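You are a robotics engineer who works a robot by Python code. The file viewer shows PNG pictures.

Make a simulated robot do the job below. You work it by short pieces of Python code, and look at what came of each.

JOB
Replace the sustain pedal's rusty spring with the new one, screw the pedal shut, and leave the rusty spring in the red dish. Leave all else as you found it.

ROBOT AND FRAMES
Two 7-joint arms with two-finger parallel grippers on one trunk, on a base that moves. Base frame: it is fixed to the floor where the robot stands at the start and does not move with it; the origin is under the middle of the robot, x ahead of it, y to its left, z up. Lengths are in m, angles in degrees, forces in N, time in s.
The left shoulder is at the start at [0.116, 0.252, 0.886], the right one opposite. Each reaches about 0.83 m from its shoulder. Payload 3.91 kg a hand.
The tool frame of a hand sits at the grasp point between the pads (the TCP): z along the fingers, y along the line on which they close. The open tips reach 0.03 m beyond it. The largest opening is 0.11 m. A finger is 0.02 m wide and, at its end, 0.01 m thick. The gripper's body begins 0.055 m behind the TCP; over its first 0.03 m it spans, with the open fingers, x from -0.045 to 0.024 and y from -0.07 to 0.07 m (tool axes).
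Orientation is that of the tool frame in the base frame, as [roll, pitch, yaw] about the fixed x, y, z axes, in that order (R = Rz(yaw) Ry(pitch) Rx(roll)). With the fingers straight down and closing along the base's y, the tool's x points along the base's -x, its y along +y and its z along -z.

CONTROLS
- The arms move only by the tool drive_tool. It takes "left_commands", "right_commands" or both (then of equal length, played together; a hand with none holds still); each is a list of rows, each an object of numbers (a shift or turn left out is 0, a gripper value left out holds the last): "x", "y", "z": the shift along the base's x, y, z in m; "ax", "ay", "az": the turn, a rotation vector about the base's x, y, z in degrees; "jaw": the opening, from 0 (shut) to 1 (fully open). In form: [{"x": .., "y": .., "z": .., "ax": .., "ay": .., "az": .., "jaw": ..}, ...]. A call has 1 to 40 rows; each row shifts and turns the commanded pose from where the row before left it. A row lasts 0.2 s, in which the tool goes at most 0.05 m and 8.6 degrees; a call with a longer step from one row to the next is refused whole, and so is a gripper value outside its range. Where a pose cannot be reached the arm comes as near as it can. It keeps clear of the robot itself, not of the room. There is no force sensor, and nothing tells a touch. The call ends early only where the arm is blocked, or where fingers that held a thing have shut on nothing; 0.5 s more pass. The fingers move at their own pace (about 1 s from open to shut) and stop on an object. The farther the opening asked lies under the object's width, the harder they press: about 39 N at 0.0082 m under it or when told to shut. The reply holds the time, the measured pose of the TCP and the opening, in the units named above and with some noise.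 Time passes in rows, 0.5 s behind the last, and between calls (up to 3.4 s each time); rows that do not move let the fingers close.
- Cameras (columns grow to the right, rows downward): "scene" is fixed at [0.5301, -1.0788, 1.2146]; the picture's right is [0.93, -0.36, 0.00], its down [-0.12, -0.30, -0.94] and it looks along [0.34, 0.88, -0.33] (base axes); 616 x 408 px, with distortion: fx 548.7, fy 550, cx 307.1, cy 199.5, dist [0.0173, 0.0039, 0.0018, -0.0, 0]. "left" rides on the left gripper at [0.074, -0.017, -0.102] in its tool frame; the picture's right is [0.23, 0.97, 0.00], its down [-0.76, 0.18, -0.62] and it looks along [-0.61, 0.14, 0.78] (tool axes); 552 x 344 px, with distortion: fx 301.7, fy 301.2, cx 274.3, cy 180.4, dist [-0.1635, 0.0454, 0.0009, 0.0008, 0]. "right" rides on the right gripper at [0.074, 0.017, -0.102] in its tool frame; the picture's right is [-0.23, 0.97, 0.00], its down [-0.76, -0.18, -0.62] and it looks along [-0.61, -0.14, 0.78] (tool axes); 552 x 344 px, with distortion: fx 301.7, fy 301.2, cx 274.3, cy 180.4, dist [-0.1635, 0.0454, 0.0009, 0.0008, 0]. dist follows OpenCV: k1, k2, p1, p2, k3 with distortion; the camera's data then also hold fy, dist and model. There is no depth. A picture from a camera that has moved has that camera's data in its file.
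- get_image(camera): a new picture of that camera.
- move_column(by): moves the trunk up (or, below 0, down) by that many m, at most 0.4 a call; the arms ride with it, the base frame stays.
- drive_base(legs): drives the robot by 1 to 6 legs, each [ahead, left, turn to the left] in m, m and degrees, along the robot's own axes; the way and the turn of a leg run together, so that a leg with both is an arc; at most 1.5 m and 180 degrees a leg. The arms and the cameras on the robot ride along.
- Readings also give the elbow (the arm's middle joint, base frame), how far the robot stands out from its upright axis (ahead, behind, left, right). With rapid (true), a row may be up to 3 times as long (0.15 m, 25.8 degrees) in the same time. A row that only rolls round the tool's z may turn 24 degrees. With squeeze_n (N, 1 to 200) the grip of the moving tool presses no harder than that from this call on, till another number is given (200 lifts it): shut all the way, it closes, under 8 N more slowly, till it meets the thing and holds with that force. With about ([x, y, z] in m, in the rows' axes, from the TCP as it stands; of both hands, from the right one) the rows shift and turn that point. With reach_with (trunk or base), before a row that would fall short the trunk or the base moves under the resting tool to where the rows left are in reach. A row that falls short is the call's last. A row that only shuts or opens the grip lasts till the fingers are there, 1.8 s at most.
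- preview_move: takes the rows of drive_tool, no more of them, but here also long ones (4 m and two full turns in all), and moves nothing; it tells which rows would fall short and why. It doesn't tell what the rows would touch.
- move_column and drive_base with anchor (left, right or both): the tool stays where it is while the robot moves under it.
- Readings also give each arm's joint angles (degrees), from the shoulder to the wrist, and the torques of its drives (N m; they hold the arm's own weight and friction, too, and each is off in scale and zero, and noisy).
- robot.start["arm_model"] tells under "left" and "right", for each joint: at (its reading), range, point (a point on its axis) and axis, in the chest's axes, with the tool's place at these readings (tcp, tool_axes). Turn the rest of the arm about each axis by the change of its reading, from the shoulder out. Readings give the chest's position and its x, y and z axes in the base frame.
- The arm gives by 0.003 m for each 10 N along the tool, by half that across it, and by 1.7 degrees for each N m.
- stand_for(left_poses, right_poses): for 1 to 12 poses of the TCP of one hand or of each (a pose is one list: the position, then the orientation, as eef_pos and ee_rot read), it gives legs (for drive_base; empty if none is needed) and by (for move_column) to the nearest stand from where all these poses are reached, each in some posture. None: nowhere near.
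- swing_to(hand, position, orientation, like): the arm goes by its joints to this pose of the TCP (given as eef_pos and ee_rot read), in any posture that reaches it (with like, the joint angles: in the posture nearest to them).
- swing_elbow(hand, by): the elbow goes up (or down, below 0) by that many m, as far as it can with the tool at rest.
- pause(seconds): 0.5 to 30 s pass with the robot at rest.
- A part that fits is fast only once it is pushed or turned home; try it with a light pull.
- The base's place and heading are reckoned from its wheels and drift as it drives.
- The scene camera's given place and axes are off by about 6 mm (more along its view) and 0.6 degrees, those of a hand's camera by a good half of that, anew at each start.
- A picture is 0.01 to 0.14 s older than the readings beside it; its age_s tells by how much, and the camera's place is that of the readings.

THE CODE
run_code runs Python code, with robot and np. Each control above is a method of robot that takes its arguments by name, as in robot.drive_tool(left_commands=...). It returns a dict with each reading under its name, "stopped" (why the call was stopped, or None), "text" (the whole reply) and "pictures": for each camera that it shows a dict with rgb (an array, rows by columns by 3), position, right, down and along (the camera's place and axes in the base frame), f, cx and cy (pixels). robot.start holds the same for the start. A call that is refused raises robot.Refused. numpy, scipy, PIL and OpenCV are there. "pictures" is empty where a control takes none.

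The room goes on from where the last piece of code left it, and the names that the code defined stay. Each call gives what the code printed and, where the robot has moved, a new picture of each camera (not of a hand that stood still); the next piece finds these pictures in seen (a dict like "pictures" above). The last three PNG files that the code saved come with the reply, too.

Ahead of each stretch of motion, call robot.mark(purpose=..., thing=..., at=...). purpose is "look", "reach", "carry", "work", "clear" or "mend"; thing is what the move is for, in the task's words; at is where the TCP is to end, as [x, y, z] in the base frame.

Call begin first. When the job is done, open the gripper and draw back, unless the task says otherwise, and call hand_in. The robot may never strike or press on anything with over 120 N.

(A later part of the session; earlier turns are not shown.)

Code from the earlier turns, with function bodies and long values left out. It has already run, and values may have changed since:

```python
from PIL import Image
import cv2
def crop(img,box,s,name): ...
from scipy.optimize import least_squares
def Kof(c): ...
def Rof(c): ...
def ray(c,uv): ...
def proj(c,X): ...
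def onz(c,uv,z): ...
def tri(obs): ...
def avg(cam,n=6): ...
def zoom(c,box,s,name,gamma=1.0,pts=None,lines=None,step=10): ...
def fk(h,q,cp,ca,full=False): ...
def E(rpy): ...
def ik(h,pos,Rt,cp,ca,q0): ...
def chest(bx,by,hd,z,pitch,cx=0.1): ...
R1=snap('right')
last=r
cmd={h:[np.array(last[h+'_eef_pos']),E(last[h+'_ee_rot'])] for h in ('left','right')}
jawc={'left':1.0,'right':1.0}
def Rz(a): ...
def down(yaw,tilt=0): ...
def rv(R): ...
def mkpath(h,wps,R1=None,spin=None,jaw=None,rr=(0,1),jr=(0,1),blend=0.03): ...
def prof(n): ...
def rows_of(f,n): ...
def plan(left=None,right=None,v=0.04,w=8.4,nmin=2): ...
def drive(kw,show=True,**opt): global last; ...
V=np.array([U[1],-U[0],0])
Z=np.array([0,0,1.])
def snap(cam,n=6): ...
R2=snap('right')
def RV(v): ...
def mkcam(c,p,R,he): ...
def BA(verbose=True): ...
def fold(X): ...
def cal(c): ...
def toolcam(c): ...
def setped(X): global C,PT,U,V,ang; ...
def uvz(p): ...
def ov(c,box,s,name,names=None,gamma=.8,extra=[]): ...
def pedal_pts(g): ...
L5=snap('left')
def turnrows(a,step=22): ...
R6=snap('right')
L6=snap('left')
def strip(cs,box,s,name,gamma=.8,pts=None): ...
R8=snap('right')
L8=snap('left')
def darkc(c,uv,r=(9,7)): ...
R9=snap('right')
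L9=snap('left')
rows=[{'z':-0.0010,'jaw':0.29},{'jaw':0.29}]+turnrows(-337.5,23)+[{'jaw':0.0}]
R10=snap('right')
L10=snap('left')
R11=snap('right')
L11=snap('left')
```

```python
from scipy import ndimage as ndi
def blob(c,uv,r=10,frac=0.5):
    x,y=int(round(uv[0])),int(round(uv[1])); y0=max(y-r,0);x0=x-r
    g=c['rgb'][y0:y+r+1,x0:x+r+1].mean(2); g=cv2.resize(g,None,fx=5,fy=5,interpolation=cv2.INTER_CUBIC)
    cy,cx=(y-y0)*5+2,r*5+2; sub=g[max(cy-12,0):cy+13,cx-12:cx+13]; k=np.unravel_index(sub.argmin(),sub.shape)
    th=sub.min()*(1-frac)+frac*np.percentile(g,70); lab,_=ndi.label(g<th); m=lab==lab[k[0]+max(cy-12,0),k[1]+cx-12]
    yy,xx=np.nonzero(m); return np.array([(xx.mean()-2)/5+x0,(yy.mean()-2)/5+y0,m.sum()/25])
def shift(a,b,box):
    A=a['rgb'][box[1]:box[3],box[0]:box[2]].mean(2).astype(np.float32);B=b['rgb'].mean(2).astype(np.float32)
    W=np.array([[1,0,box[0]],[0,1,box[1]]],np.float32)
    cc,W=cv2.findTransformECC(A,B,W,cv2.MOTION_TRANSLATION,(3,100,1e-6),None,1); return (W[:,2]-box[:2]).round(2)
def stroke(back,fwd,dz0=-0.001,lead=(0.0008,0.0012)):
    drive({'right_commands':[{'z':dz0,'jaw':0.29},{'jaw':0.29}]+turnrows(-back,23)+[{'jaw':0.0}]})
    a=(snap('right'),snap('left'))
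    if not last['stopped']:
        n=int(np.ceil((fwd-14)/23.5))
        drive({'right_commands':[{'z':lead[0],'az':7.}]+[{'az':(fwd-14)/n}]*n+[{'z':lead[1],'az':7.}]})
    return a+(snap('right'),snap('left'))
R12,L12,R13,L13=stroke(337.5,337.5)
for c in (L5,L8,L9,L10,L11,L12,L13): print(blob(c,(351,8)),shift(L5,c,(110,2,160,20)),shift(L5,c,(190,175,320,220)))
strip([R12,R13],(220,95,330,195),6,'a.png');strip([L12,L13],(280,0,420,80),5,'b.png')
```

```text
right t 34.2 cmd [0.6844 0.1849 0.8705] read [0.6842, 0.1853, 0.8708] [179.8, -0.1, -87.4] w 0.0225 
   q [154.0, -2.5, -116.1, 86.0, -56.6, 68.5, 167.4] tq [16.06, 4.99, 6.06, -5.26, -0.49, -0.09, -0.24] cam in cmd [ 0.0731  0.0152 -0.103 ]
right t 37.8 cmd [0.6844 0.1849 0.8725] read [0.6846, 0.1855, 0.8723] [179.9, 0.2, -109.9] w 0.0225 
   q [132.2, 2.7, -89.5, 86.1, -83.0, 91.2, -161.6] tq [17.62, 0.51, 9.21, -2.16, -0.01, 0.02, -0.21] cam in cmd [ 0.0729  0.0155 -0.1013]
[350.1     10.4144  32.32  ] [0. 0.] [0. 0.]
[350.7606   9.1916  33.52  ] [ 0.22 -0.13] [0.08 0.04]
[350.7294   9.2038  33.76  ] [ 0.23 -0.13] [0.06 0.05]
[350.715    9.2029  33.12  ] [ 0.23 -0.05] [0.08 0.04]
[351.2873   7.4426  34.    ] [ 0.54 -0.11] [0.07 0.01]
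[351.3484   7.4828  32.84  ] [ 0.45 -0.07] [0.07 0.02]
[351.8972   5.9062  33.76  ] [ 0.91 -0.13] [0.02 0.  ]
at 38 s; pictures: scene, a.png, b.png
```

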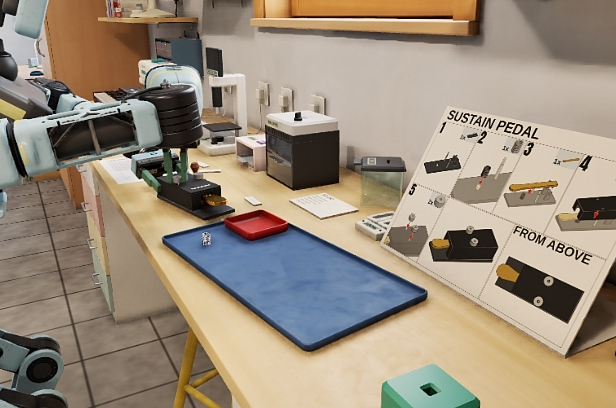

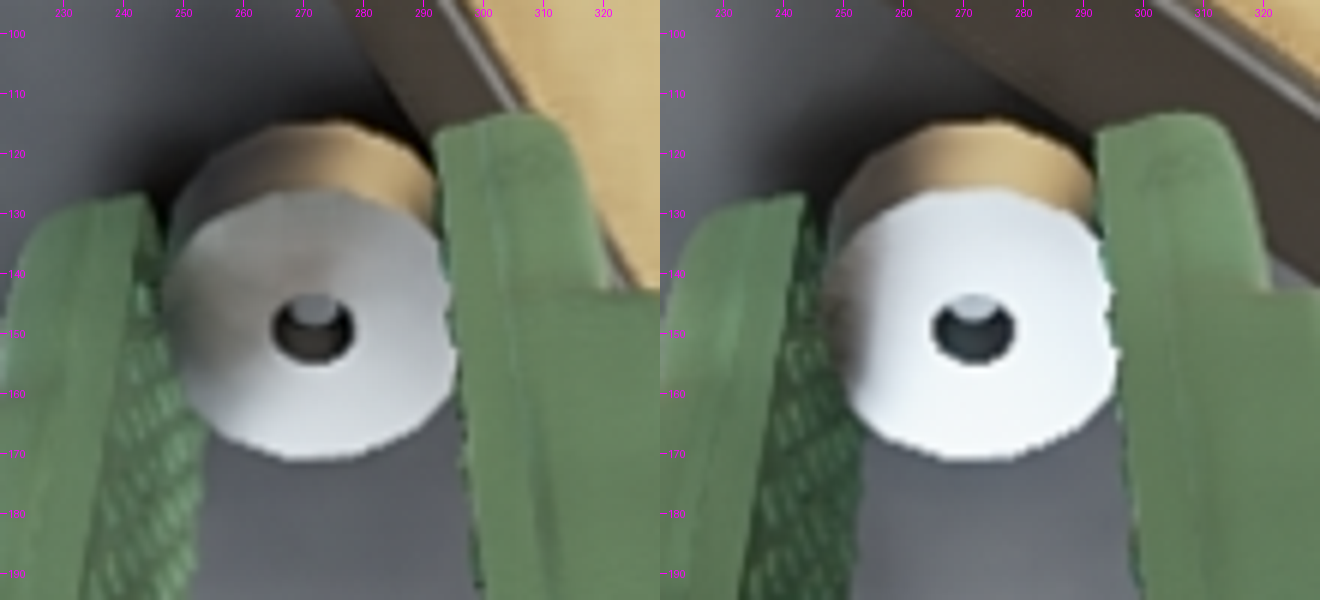

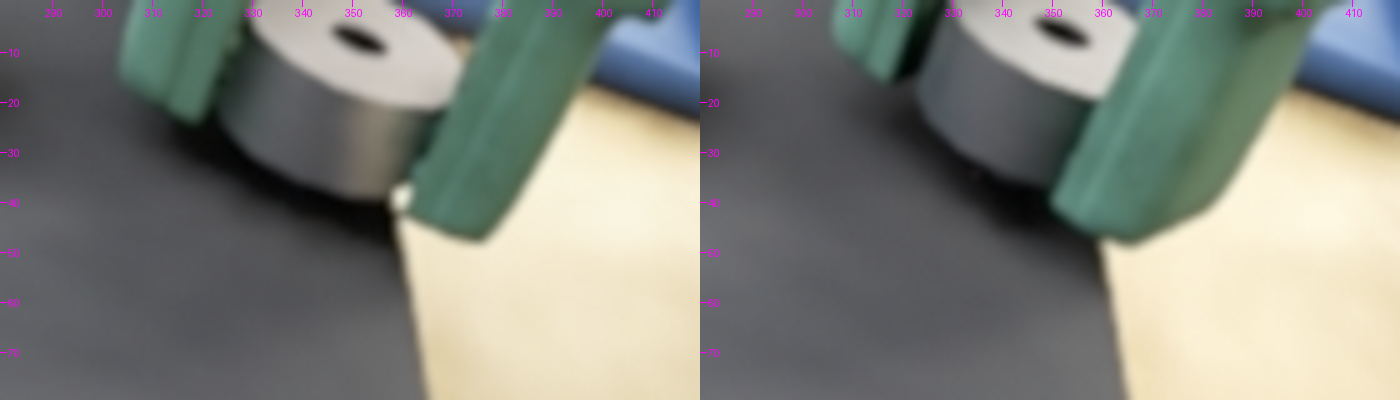

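```python
R14,L14,R15,L15=stroke(315,315,dz0=-0.0013)
for c in (L13,L14,L15): print(blob(c,(352,5)),shift(L5,c,(110,2,160,20)))
print(shift(L11,L13,(325,10,375,46)),shift(L13,L15,(325,10,375,46)))
strip([R14,R15],(220,95,330,195),6,'a.png');strip([L14,L15],(280,0,420,80),5,'b.png')
```

```text
right t 42.3 cmd [0.6844 0.1849 0.8712] read [0.6848, 0.1853, 0.8723] [-179.8, -0.1, -65.2] w 0.0225 
   q [151.1, -0.7, -112.0, 86.5, -61.4, 71.6, 147.5] tq [15.39, 3.29, 7.32, -4.15, 0.0, -0.24, -0.21] cam in cmd [ 0.0748  0.0152 -0.1024]
right t 45.7 cmd [0.6844 0.1849 0.8732] read [0.6849, 0.1845, 0.8736] [179.8, -0.1, -109.7] w 0.0225 
   q [132.4, 2.6, -89.2, 85.9, -82.7, 91.8, -162.0] tq [16.91, -0.33, 8.24, -1.5, 0.02, -0.12, -0.07] cam in cmd [ 0.0727  0.0144 -0.1023]
[351.9067   5.9158  34.12  ] [ 0.91 -0.13]
[352.0269   6.0918  34.16  ] [ 0.75 -0.25]
[352.2271   2.3054  37.72  ] [ 0.87 -0.17]
[-0.89 -2.12] [ 1.39 -2.97]
at 46 s; pictures: scene, a.png, b.png
```

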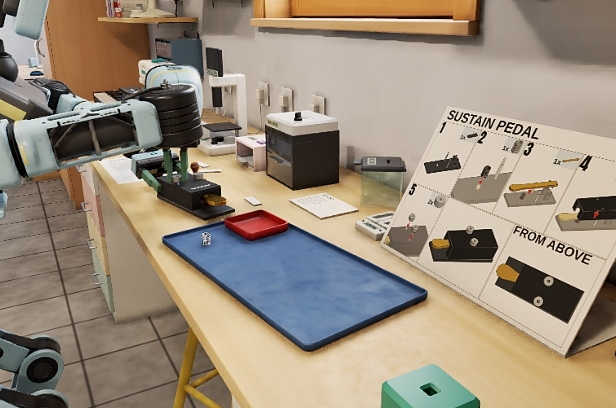

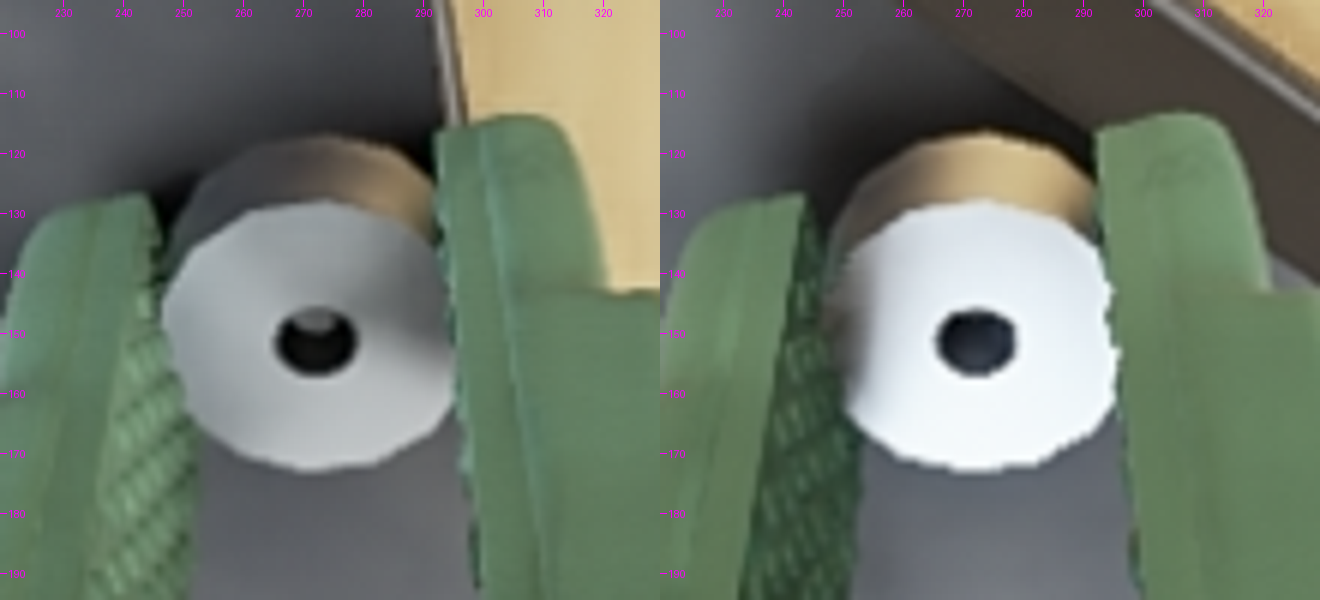

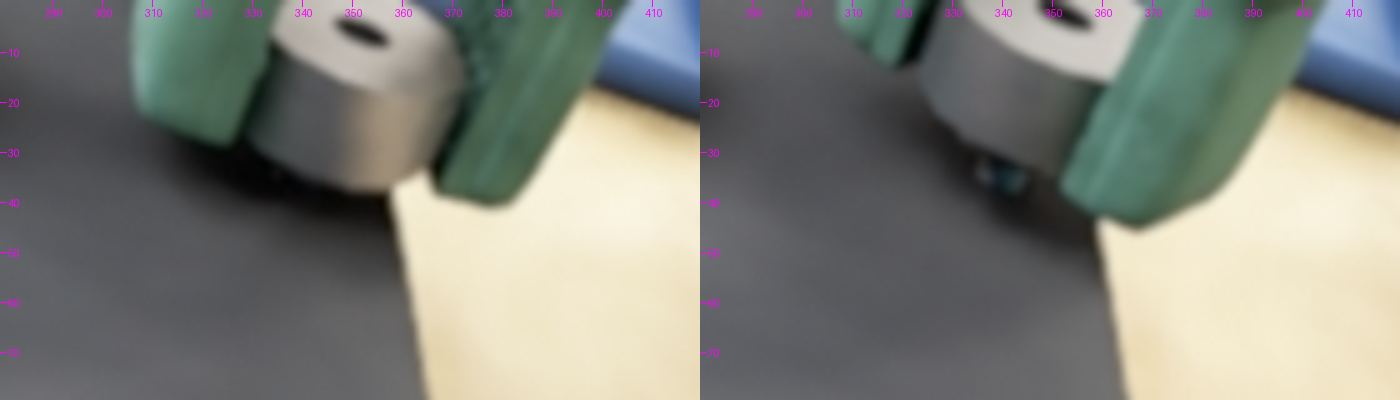

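```python
print('spring bottom',tri([(cal(R1),(197.6,99.3)),(cal(R2),(433.3,125.8))]))
zoom(R1,(180,85,215,120),16,'b.png',.8,step=5);zoom(R2,(420,112,455,147),16,'c.png',.8,step=5)
N1=np.array([0.70,-0.15,0.8165])
p0=cmd['right'][0].copy(); nut1_off=dict(pos=p0.copy(),R=cmd['right'][1].copy())
robot.mark(purpose='carry',thing='first thumb nut',at=N1.tolist())
drive({'right_commands':[{'z':0.002},{'z':0.004},{'z':0.006},{'z':0.006}]})
R16=snap('right');L16=snap('left')
print(shift(L5,L16,(110,2,160,20)))
strip([L15,L16],(280,0,420,80),5,'a.png')
```

```text
spring bottom (array([ 0.7002, -0.0775,  0.7854]), [array([ 0.2, -0.2]), array([0.3, 0. ])])
STOPPED stopped in row 4 (right hand): the held thing left the tool; the commanded pose is now the measured one time: 47.0
left_eef_pos: [0.6773, 0.2802, 0.8227]
left_ee_rot: [-179.8, -70.3, -69.0]
left_gripper_width: 0.0796
left_joint angles: [-57.4, 112.7, 70.1, 119.4, 161.6, -18.3, 89.5]
left_joint torques: [12.43, -0.13, 7.44, 1.17, 0.08, 0.04, 0.04]
left_elbow: [0.3996, 0.6464, 0.9907]
right_eef_pos: [0.6855, 0.185, 0.8913]
right_ee_rot: [180.0, -0.1, -109.8]
right_gripper_width: 0.0061
right_joint angles: [133.9, 2.5, -87.9, 85.2, -81.4, 93.3, -162.1]
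right_joint torques: [16.84, -0.36, 7.72, -2.11, 0.03, -0.04, -0.16]
right_elbow: [0.6478, -0.1173, 1.0635]
right joints allow a turn about the tool's z of: [350.0, -10.0]
trunk travel left (down, up): [-0.269, 0.246]
robot x, y, heading: [0.2126, 0.0775, 5.1]
stands out: [0.543, 0.319, 0.621, 0.313]
chest position: [0.2799, 0.0857, 1.0211]
chest axes: [[0.8136, 0.0717, -0.5769], [-0.0878, 0.9961, 0.0], [0.5747, 0.0507, 0.8168]]
stopped in row 4 (right hand): the held thing left the tool; the commanded pose is now the measured one
right t 47.0 cmd [0.6844 0.1849 0.8912] read [0.6855, 0.185, 0.8913] [180.0, -0.1, -109.8] w 0.0061 
   q [133.9, 2.5, -87.9, 85.2, -81.4, 93.3, -162.1] tq [16.84, -0.36, 7.72, -2.11, 0.03, -0.04, -0.16] cam in cmd [ 0.0732  0.015  -0.1031]
[ 0.85 -0.16]
at 47 s; pictures: scene, right, b.png, c.png, a.png
```

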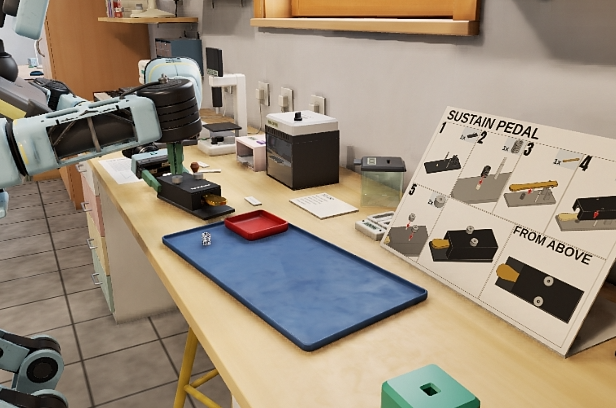

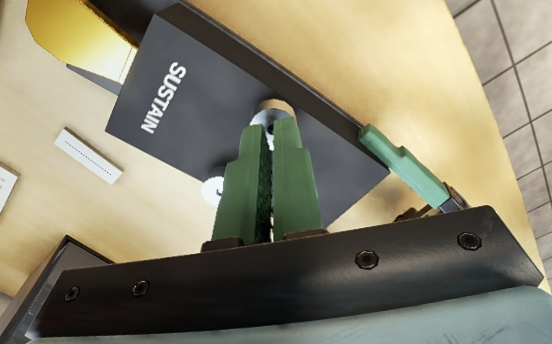

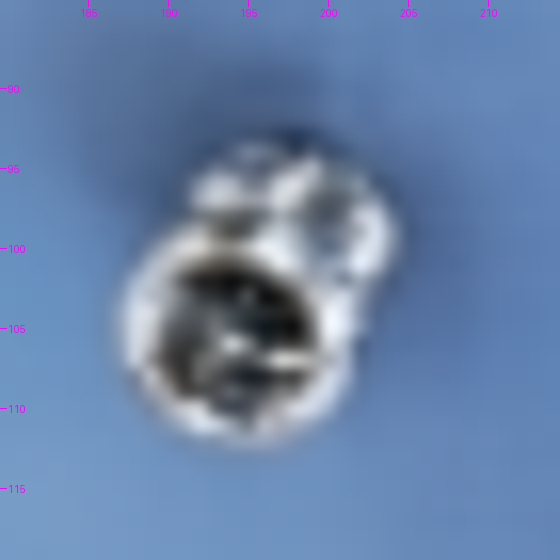

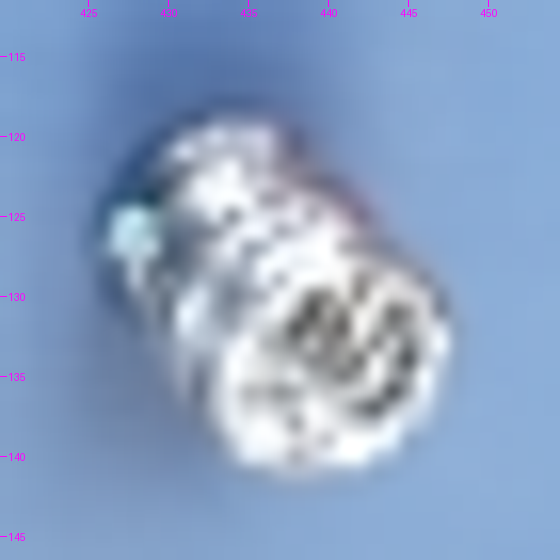

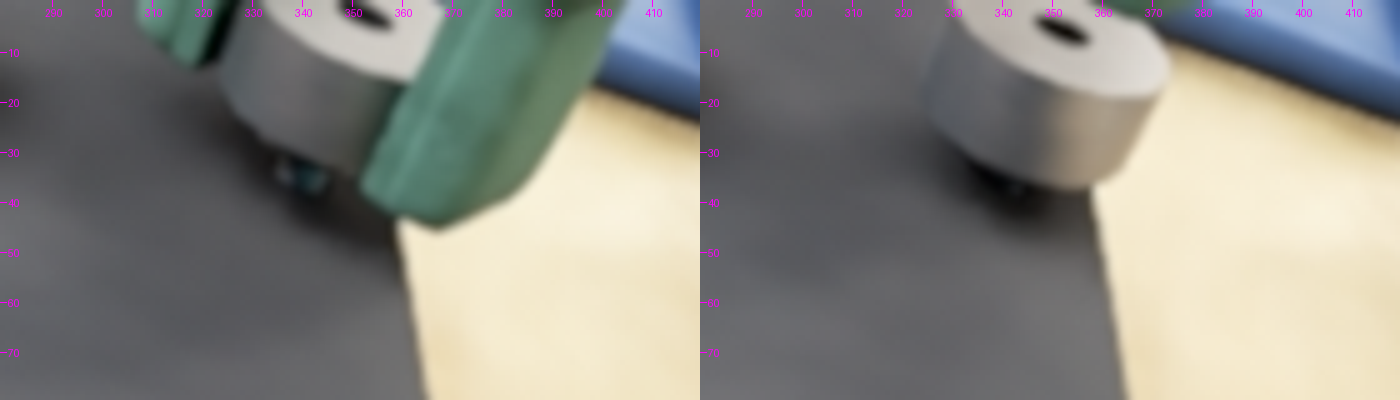

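```python
for c in (L13,L14,L15,L16): print(blob(c,(352,5)),shift(L5,c,(110,2,160,20)),shift(L5,c,(165,100,215,200)),shift(L5,c,(310,150,390,225)),shift(L5,c,(440,20,550,120)))
for c in (R9,R11,R13,R15): print(shift(R8,c,(110,70,190,165)),shift(R8,c,(30,135,120,205)))
zoom(R16,(200,70,350,260),5,'a.png',.8)
d=np.abs(L16['rgb']-L15['rgb']).mean(2); Image.fromarray((d*8).clip(0,255).astype(np.uint8)).resize((1104,688)).save('b.png')
```

```text
[351.9067   5.9158  34.12  ] [ 0.91 -0.13] [-0.03  0.04] [-0.06 -0.15] [0.52 0.89]
[352.0269   6.0918  34.16  ] [ 0.75 -0.25] [-0.04  0.03] [-0.07 -0.15] [0.44 0.73]
[352.2271   2.3054  37.72  ] [ 0.87 -0.17] [-0.05  0.04] [-0.06 -0.19] [0.38 0.75]
[351.9954   5.6739  33.32  ] [ 0.85 -0.16] [-0.04  0.08] [-0.08 -0.16] [0.36 0.7 ]
[ 0.04 -0.36] [-0.25 -0.44]
[ 1.07 -1.53] [ 1.28 -1.41]
[ 1.52 -3.11] [ 2.24 -2.58]
[0.2  2.08] [ 3.54 -3.33]
at 47 s; pictures: a.png, b.png
```

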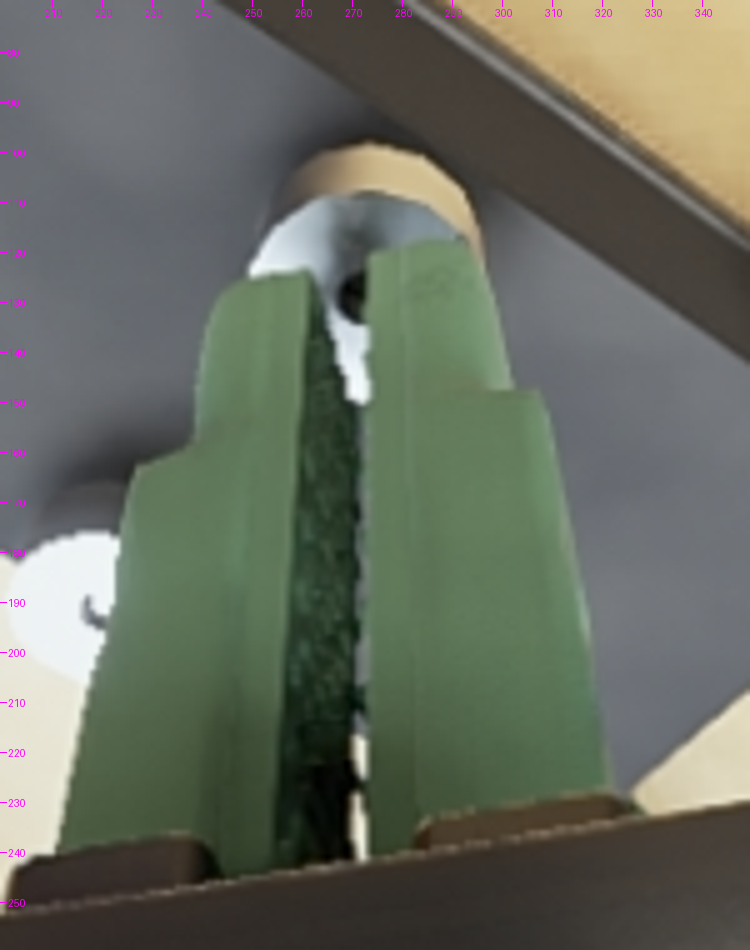

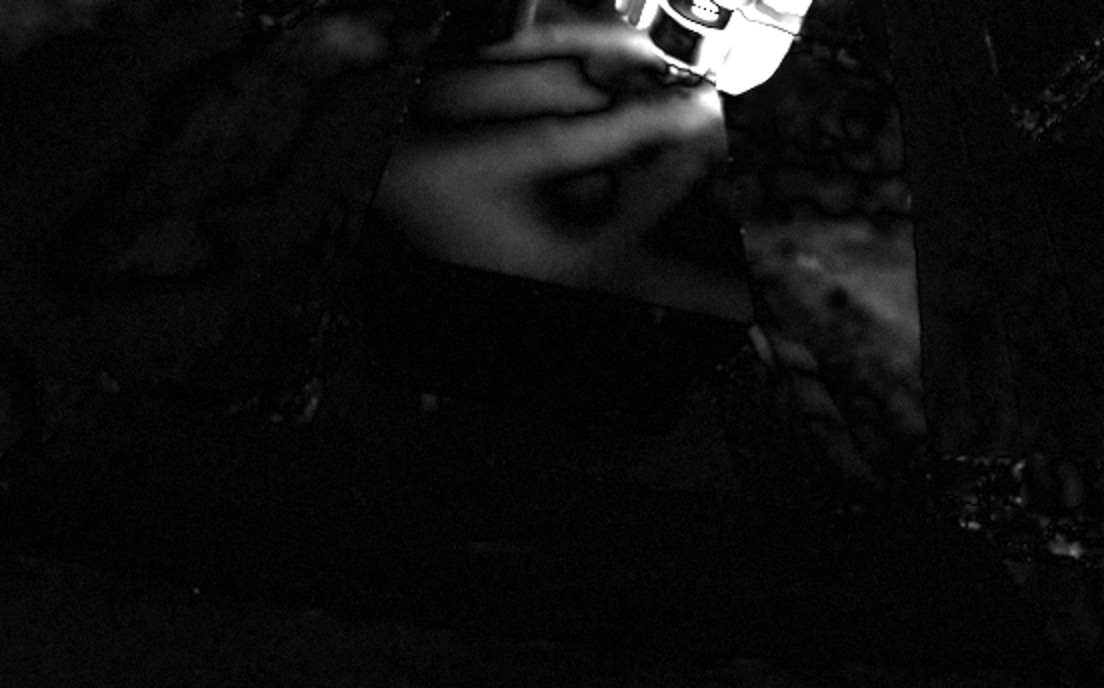

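```python
P1=PT['n1']-0.0003*V
tgt=np.array([P1[0],P1[1],0.8705])
robot.mark(purpose='mend',thing='first thumb nut (grip again and lift off)',at=tgt.tolist())
jawc['right']=0.31
kw=plan(None,mkpath('right',[tgt],spin=-90,jaw=0.31),v=0.01)
drive({'right_commands':[{'jaw':0.31}]+kw['right_commands']+[{'x':0.0},{'jaw':0.0}]},squeeze_n=30)
R17=snap('right');L17=snap('left')
drive({'right_commands':[{'az':8.,'z':0.0004}]*8})
R18=snap('right');L18=snap('left')
for c in (R14,R15,R17,R18): print(blob(c,(272,151),14))
strip([R17,R18],(220,95,330,195),6,'a.png');strip([L17,L18],(280,0,420,80),5,'b.png')
```

```text
right t 51.6 cmd [0.6841 0.1848 0.8705] read [0.6843, 0.1839, 0.8716] [-179.8, -0.2, 160.2] w 0.0224 
   q [134.9, 2.6, -92.7, 85.9, -79.9, 88.6, -72.2] tq [17.06, -0.85, 8.85, -2.87, -0.12, -0.4, -0.16] cam in cmd [ 0.0726  0.0181 -0.1017]
right t 53.7 cmd [0.6841 0.1848 0.8737] read [0.6848, 0.1862, 0.8752] [179.9, -0.2, -135.6] w 0.0231 
   q [132.7, 2.5, -89.8, 85.6, -82.3, 91.2, -136.1] tq [16.64, 0.26, 8.09, -1.41, 0.03, -0.12, -0.2] cam in cmd [ 0.0708  0.0157 -0.1026]
[272.4251 151.5291 122.92  ]
[272.1893 151.5419 115.76  ]
[271.8745 151.7113 100.24  ]
[271.6042 148.6298 125.2   ]
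at 54 s; pictures: scene, right, a.png, b.png
```

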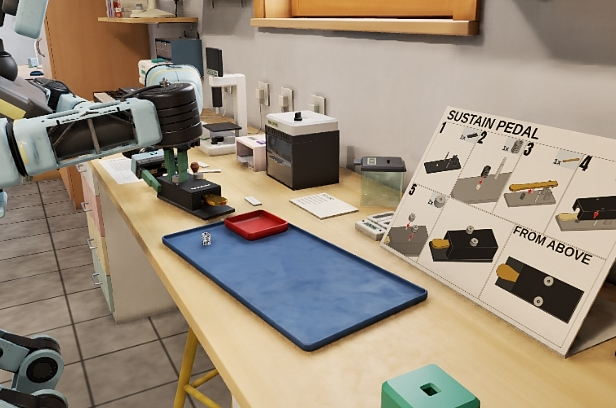

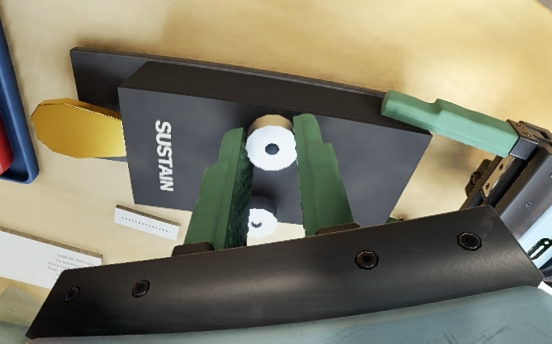

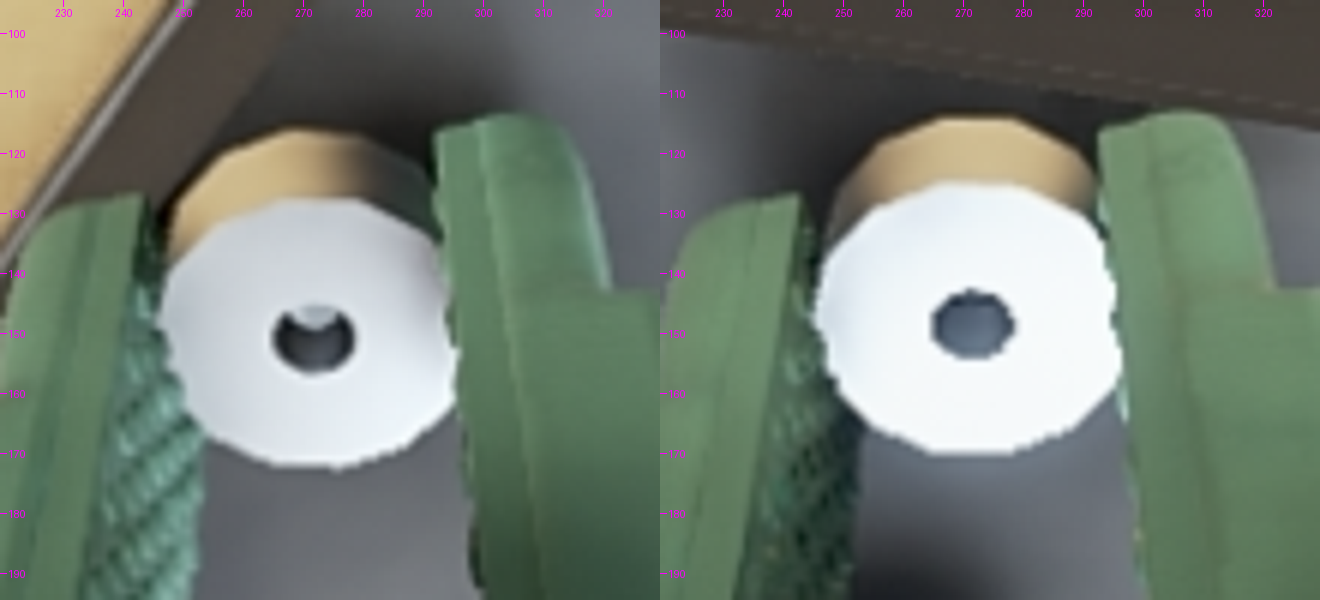

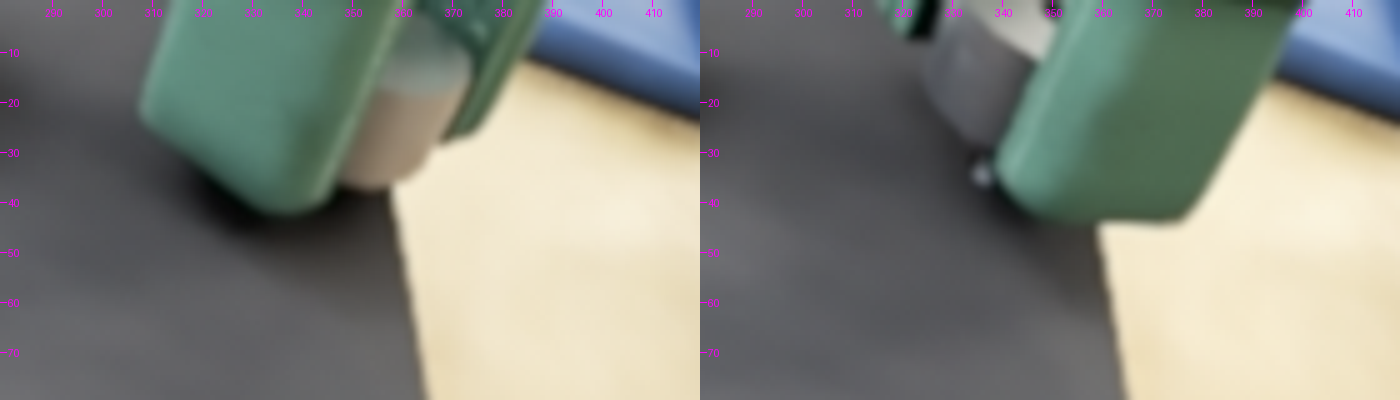

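```python
def circ(c,r,n=48,a0=0,a1=360): 
    t=np.radians(np.linspace(a0,a1,n)); return np.array(c)+r*np.c_[np.cos(t),np.sin(t),0*t]
def seg(a,b,n=30,t0=0.05,t1=0.95): return np.array(a)+np.outer(np.linspace(t0,t1,n),np.array(b)-np.array(a))
def edges(cc,curves,rng=4,mask=None,thr=6):
    img=cv2.GaussianBlur(cc['rgb'].astype(np.float32),(0,0),0.6); out=[]
    for P in curves:
        uv=proj(cc,P); T=np.gradient(uv,axis=0); N=np.c_[-T[:,1],T[:,0]]; N/=np.linalg.norm(N,axis=1)[:,None]
        for p,q,n in zip(P,uv,N):
            if not(rng<q[0]<551-rng and rng<q[1]<343-rng): continue
            if mask is not None and mask[int(q[1]),int(q[0])]: continue
            s=np.arange(-rng,rng+.01,.1); xy=q+np.outer(s,n)
            pr=np.array([ndi.map_coordinates(img[...,k],[xy[:,1],xy[:,0]],order=1) for k in range(3)])
            g=np.linalg.norm(ndi.gaussian_filter1d(pr,5,order=1,axis=1),axis=0)*10; k=g.argmax()
            if g[k]>thr and 3<k<len(s)-4: out.append((p,xy[k],n))
    return [np.array(x) for x in zip(*out)]
def fmask(c,dil=6):
    a=c['rgb']; m=(a[...,1]>a[...,0]+12)&(a[...,1]>a[...,2]+3)
    yy,xx=np.mgrid[:344,:552]
    m|= (yy>275-xx*0.145) if c['name']=='right' else (yy>185+xx*0.155)
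    return ndi.binary_dilation(m,iterations=dil)
def fitpose(cc,curves,ctr,dof=(0,1,2),mask=None,rng=4,x0=None,prior=None):
    x=np.zeros(6) if x0 is None else np.array(x0,float); dof=list(dof)
    tf=lambda P,x:(P-ctr)@RV(x[3:]).T+ctr+x[:3]/1000
    for it in range(3):
        P,q,n=edges(cc,[tf(c,x) for c in curves],rng if it==0 else 2.5,mask)
        P0=(P-ctr-x[:3]/1000)@RV(x[3:])+ctr
        def f(y):
            z=x.copy();z[dof]=y; r=((proj(cc,tf(P0,z))-q)*n).sum(1)
            return r if prior is None else np.r_[r,y/np.array(prior)]
        s=least_squares(f,x[dof],loss='soft_l1',f_scale=.3); x[dof]=s.x
    return x.round(2),len(P),round(float(np.median(np.abs(s.fun))),2)
covE=[seg(PT[a],PT[b]) for a,b in (('fn','ff'),('ff','bf'),('bf','bn'),('bn','fn'))]
for n in ['R3','R4','R5','R6','R7','R8','R9','R10','R11','R12','R13','R14','R15','R16','R17','R18']:
    c=globals()[n]; print(n,'cover rel. to model',fitpose(cal(c),covE,C,mask=fmask(c)))
nutl=lambda c,h:[proj(cal(c),circ(PT['n1']+(h/1000+d)*Z+0.0004*Z,0.012)) for d in (0,-0.0147)]
ims=[]
for c,h in ((L16,3),(L15,5),(L18,6.2)):
    zoom(c,(315,0,380,50),7,'a.png',.6,lines=nutl(c,h)); a=np.array(Image.open('a.png'))
    zoom(c,(315,0,380,50),7,'a.png',.6); ims.append(np.vstack([a,np.array(Image.open('a.png'))]))
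Image.fromarray(np.hstack(ims)).save('a.png')
```

```text
R3 cover rel. to model (array([-0.46, -3.65,  3.51,  0.  ,  0.  ,  0.  ]), 59, 0.1)
R4 cover rel. to model (array([-0.17, -0.3 ,  1.57,  0.  ,  0.  ,  0.  ]), 49, 0.11)
R5 cover rel. to model (array([-0.99, -0.5 ,  1.04,  0.  ,  0.  ,  0.  ]), 49, 0.1)
R6 cover rel. to model (array([-0.46, -0.78,  1.15,  0.  ,  0.  ,  0.  ]), 46, 0.15)
R7 cover rel. to model (array([0.02, 0.37, 0.27, 0.  , 0.  , 0.  ]), 60, 0.2)
R8 cover rel. to model (array([-0.22, -0.03,  0.74,  0.  ,  0.  ,  0.  ]), 69, 0.3)
R9 cover rel. to model (array([-0.32, -0.15,  2.04,  0.  ,  0.  ,  0.  ]), 68, 0.4)
R10 cover rel. to model (array([-0.4 , -0.01,  0.6 ,  0.  ,  0.  ,  0.  ]), 49, 0.1)
R11 cover rel. to model (array([-0.26, -0.1 ,  1.35,  0.  ,  0.  ,  0.  ]), 71, 0.29)
R12 cover rel. to model (array([-0.49, -0.64,  0.76,  0.  ,  0.  ,  0.  ]), 48, 0.11)
R13 cover rel. to model (array([-0.37, -0.45,  0.89,  0.  ,  0.  ,  0.  ]), 74, 0.19)
R14 cover rel. to model (array([-6.85, 15.41,  1.18,  0.  ,  0.  ,  0.  ]), 27, 0.15)
R15 cover rel. to model (array([-0.41,  0.11,  0.23,  0.  ,  0.  ,  0.  ]), 75, 0.29)
R16 cover rel. to model (array([-0.6 , -0.07, -0.2 ,  0.  ,  0.  ,  0.  ]), 91, 0.11)
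R17 cover rel. to model (array([-0.59,  0.08, -0.05,  0.  ,  0.  ,  0.  ]), 41, 0.1)
R18 cover rel. to model (array([-0.86, -0.81, -0.02,  0.  ,  0.  ,  0.  ]), 86, 0.18)
at 54 s; pictures: a.png
```

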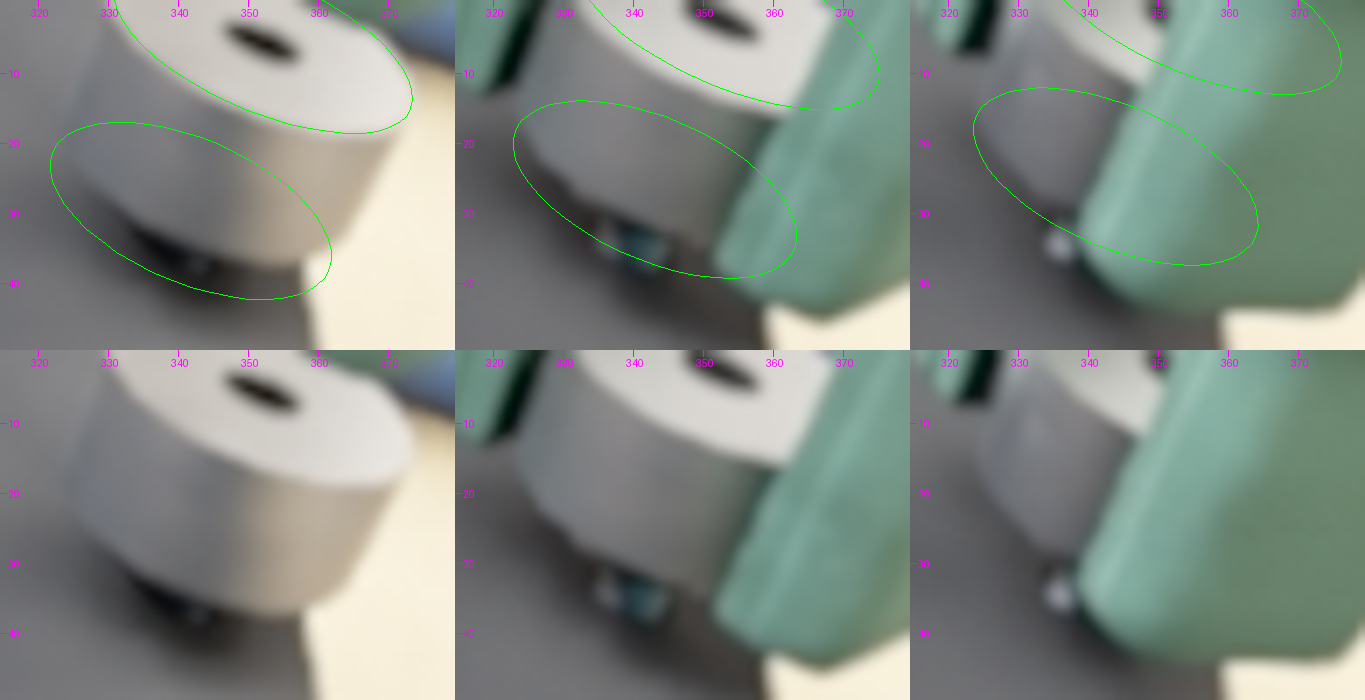

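```python
drive({'right_commands':[{'az':3.,'z':0.0008,'x':0.00015,'y':0.00025}]*2+[{'az':3.,'z':0.001}]*2})
R19=snap('right');L19=snap('left')
b=blob(R19,(272,149),14);print(b,fitpose(cal(R19),covE,C,mask=fmask(R19)))
R20,L20=R19,L19
if abs(b[1]-148.63)<0.5 and not last['stopped']:
    drive({'right_commands':[{'az':3.,'z':0.0012}]*4})
    R20=snap('right');L20=snap('left')
    print(blob(R20,(272,149),14),fitpose(cal(R20),covE,C,mask=fmask(R20)))
strip([R19,R20],(220,95,330,195),6,'a.png');strip([L19,L20],(300,0,400,60),7,'b.png',.6)
```

```text
right t 54.8 cmd [0.6844 0.1853 0.8773] read [0.6844, 0.1859, 0.878] [179.9, 0.0, -123.7] w 0.0222 
   q [132.5, 2.5, -89.0, 85.6, -82.6, 92.0, -148.0] tq [17.89, 0.4, 8.63, -1.19, 0.14, 0.06, -0.15] cam in cmd [ 0.0724  0.0166 -0.1025]
[271.7305 148.9655 120.    ] (array([-0.15, -0.34,  0.02,  0.  ,  0.  ,  0.  ]), 86, 0.2)
right t 55.9 cmd [0.6844 0.1853 0.8821] read [0.6842, 0.187, 0.8832] [179.9, -0.1, -111.8] w 0.0222 
   q [132.4, 2.5, -88.1, 85.6, -82.8, 92.9, -159.9] tq [16.82, 0.02, 8.41, -1.58, 0.06, 0.08, -0.21] cam in cmd [ 0.0722  0.0162 -0.1019]
[271.7201 149.0091 119.2   ] (array([-0.02,  0.02,  0.05,  0.  ,  0.  ,  0.  ]), 81, 0.2)
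at 56 s; pictures: scene, right, a.png, b.png
```

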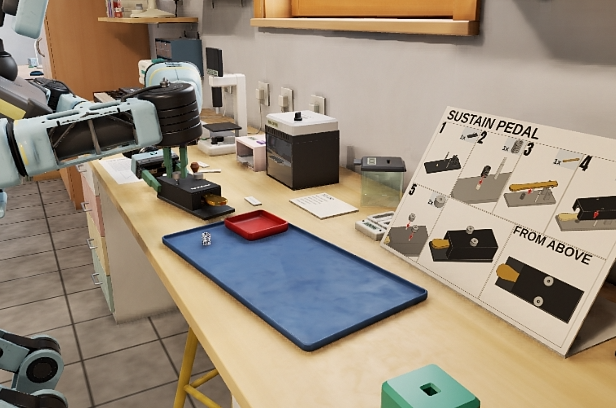

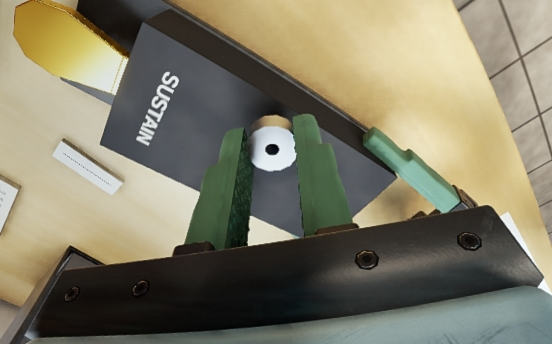

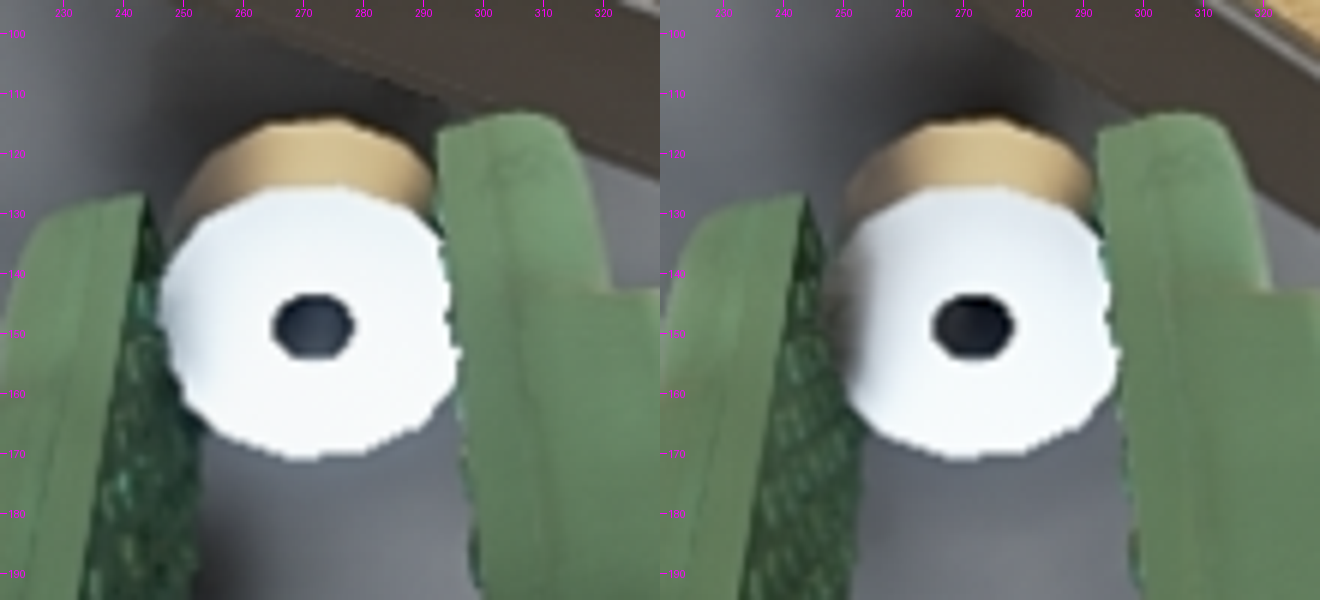

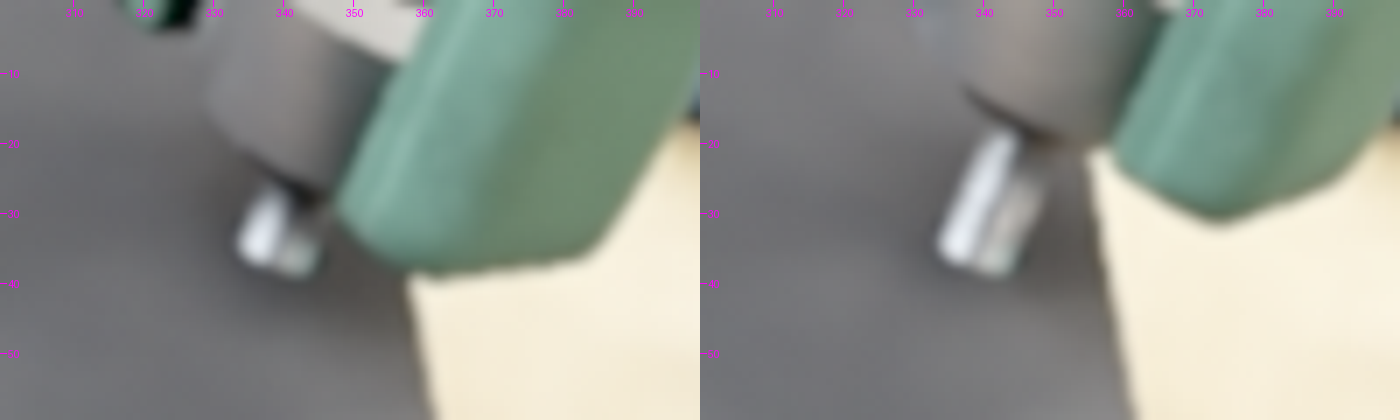

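```python
def yawof(h='right'): return np.degrees(np.arctan2(cmd[h][1][1,0],cmd[h][1][0,0]))
nut1_off=dict(pos=cmd['right'][0].copy(),R=cmd['right'][1].copy(),hole=blob(R20,(272,149),14))
p0=cmd['right'][0].copy(); N1=np.array([0.70,-0.15,0.8155])
robot.mark(purpose='carry',thing='first thumb nut',at=N1.tolist())
f=mkpath('right',[p0+0.025*Z,[N1[0],N1[1],0.895],N1+0.006*Z],down(111),spin=111-248,rr=(0.04,0.93),blend=0.04)
kw=plan(None,f,v=0.035); print(robot.preview_move(**kw)['text'])
drive(kw)
R21=snap('right');L21=snap('left')
```

```text
every row is in reach
right t 60.4 cmd [ 0.7    -0.15    0.8215] read [0.7001, -0.1491, 0.8231] [-179.9, -0.1, 111.2] w 0.0222 
   q [134.1, 58.3, -100.5, 118.1, -87.1, 85.3, -47.0] tq [12.81, -1.28, 8.51, -0.93, 0.05, -0.09, -0.19] cam in cmd [ 0.0732  0.0179 -0.1027]
at 60 s; pictures: scene, right
```

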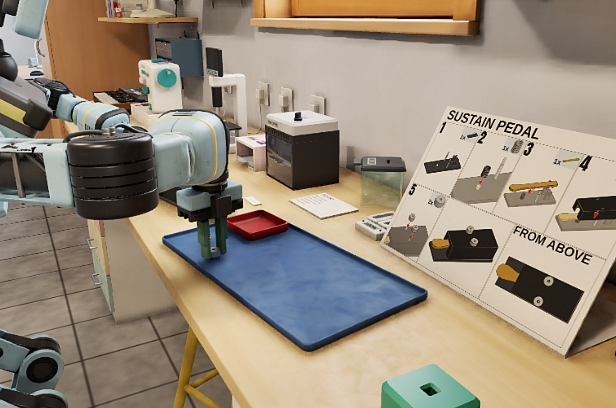

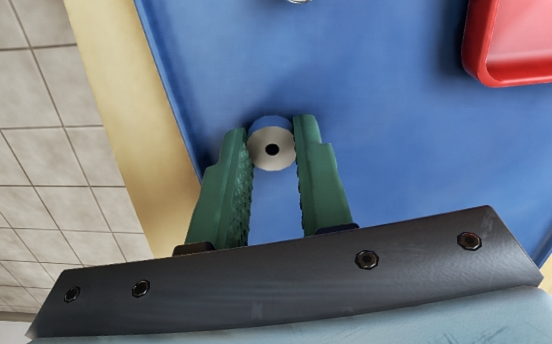

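```python
def moved(a,b,box,z):
    """true descent of the camera (mm) between two pictures, from the shift of a patch at height z"""
    s=shift(a,b,box); uv=((box[0]+box[2])/2,(box[1]+box[3])/2); P=onz(cal(a),uv,z)
    J=proj(cal(a),P+0.003*Z)[0]-proj(cal(a),P)[0]; return round(3*float(s@J/(J@J)),2),s
def planemove(a,b,z,box=(5,5,547,270),dof=(0,1,2),mask=None):
    """offset (mm) of the hand in b from its commanded place, relative to a; direct alignment on a plane"""
    ca,cb=cal(a),cal(b); m=~(fmask(a,25)|fmask(b,25)); m[95:200,235:310]=False
    if mask is not None: m&=mask
    hp=lambda c:(lambda g:cv2.GaussianBlur(g,(0,0),1.2)-cv2.GaussianBlur(g,(0,0),4))(np.log(c['rgb'].mean(2)+10).astype(np.float32))
    A,B=hp(a),hp(b); mm=np.zeros_like(m);mm[box[1]:box[3],box[0]:box[2]]=True
    yy,xx=np.nonzero(m&mm&(np.hypot(*np.gradient(A))>0.008)); k=np.random.RandomState(0).permutation(len(xx))[:3000];xx,yy=xx[k],yy[k]
    n=cv2.undistortPointsIter(np.c_[xx,yy].astype(float)[:,None],Kof(ca),np.array(ca['dist']),None,None,(3,30,1e-8))[:,0]
    d=np.c_[n,np.ones(len(n))]@Rof(ca); P=ca['position']+d*((z-ca['position'][2])/d[:,2])[:,None]; ctr=b['cmd'][0]
    def f(y):
        x=np.zeros(6);x[list(dof)]=y; uv=proj(cb,(P-ctr-x[:3]/1000)@RV(x[3:])+ctr); return ndi.map_coordinates(B.astype(float),[uv[:,1],uv[:,0]],order=1,mode='nearest')-A[yy,xx]
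    s=least_squares(f,np.zeros(len(dof))+1e-3,loss='soft_l1',f_scale=0.02,diff_step=None); return s.x.round(2)
drive({'right_commands':[{'z':-0.0025},{'z':-0.002},{'z':-0.0015}]})
R22=snap('right'); print(planemove(R21,R22,0.786),blob(R22,(272,149),14))
```

```text
right t 61.2 cmd [ 0.7    -0.15    0.8155] read [0.7015, -0.15, 0.818] [179.8, 0.0, 111.2] w 0.0222 
   q [133.6, 58.3, -100.5, 117.8, -87.6, 84.9, -47.3] tq [9.91, -2.82, 6.32, -1.01, -0.04, -0.29, -0.17] cam in cmd [ 0.0728  0.0176 -0.1055]
[ 1.48 -0.58  2.84] [271.7532 149.0785 127.4   ]
at 61 s; pictures: scene, right
```

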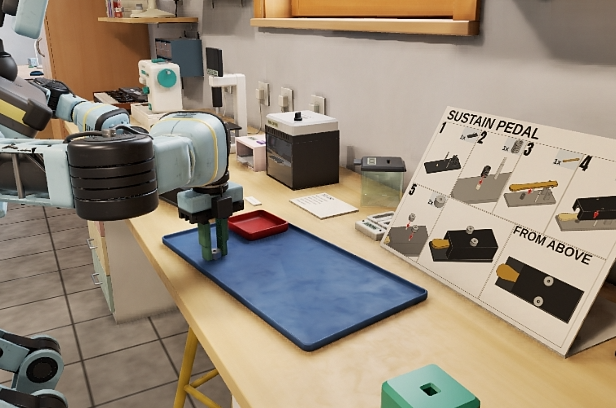

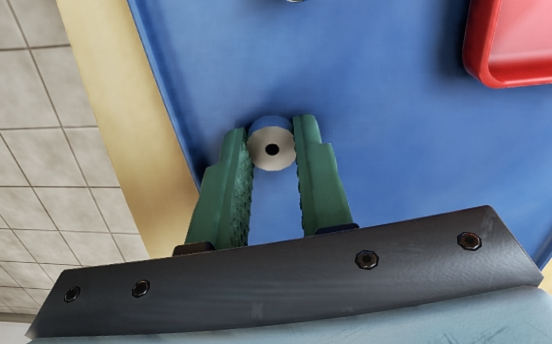

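```python
robot.mark(purpose='clear',thing='first thumb nut',at=(N1+0.03*Z).tolist())
drive({'right_commands':[{'z':0.002},{'jaw':0.33}]})
R23=snap('right'); N1=cmd['right'][0].copy(); print(blob(R23,(272,149),14))
P2=PT['n2'].copy()
robot.mark(purpose='reach',thing='second thumb nut',at=[P2[0],P2[1],0.8675])
f=mkpath('right',[[N1[0],N1[1],0.895],[P2[0],P2[1],0.915],[P2[0],P2[1],0.884]],down(-87),spin=-198,rr=(0.05,0.95),blend=0.04)
kw=plan(None,f,v=0.035); print(robot.preview_move(**kw)['text'])
drive(kw)
R24=snap('right');L24=snap('left')
ov(R24,(180,60,380,230),6,'a.png');zoom(L21,(200,0,400,70),7,'b.png',.6)
print(fitpose(cal(R24),covE,C,mask=fmask(R24)),fitpose(cal(R24),[circ(P2,0.012)],P2,dof=(0,1),mask=fmask(R24)))
```

```text
right t 61.9 cmd [ 0.7    -0.15    0.8175] read [0.7005, -0.1501, 0.8169] [179.8, 0.0, 111.2] w 0.0366 
   q [133.5, 58.3, -100.5, 118.0, -87.7, 84.8, -47.0] tq [12.64, -1.33, 8.17, -1.08, 0.07, -0.07, -0.09] cam in cmd [ 0.0726  0.0164 -0.1025]
[273.532  151.4402 120.84  ]
every row is in reach
right t 68.0 cmd [0.7364 0.205  0.884 ] read [0.7375, 0.2042, 0.884] [179.6, -0.2, -86.9] w 0.0366 
   q [144.3, -4.9, -106.4, 68.2, -65.1, 81.6, 160.4] tq [18.0, 1.99, 6.96, -3.84, 0.03, -0.14, -0.18] cam in cmd [ 0.0733  0.0127 -0.102 ]
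(array([-0.38, -0.48,  0.91,  0.  ,  0.  ,  0.  ]), 46, 0.15) (array([-1.07,  0.99,  0.  ,  0.  ,  0.  ,  0.  ]), 48, 0.7)
at 68 s; pictures: scene, right, a.png, b.png
```

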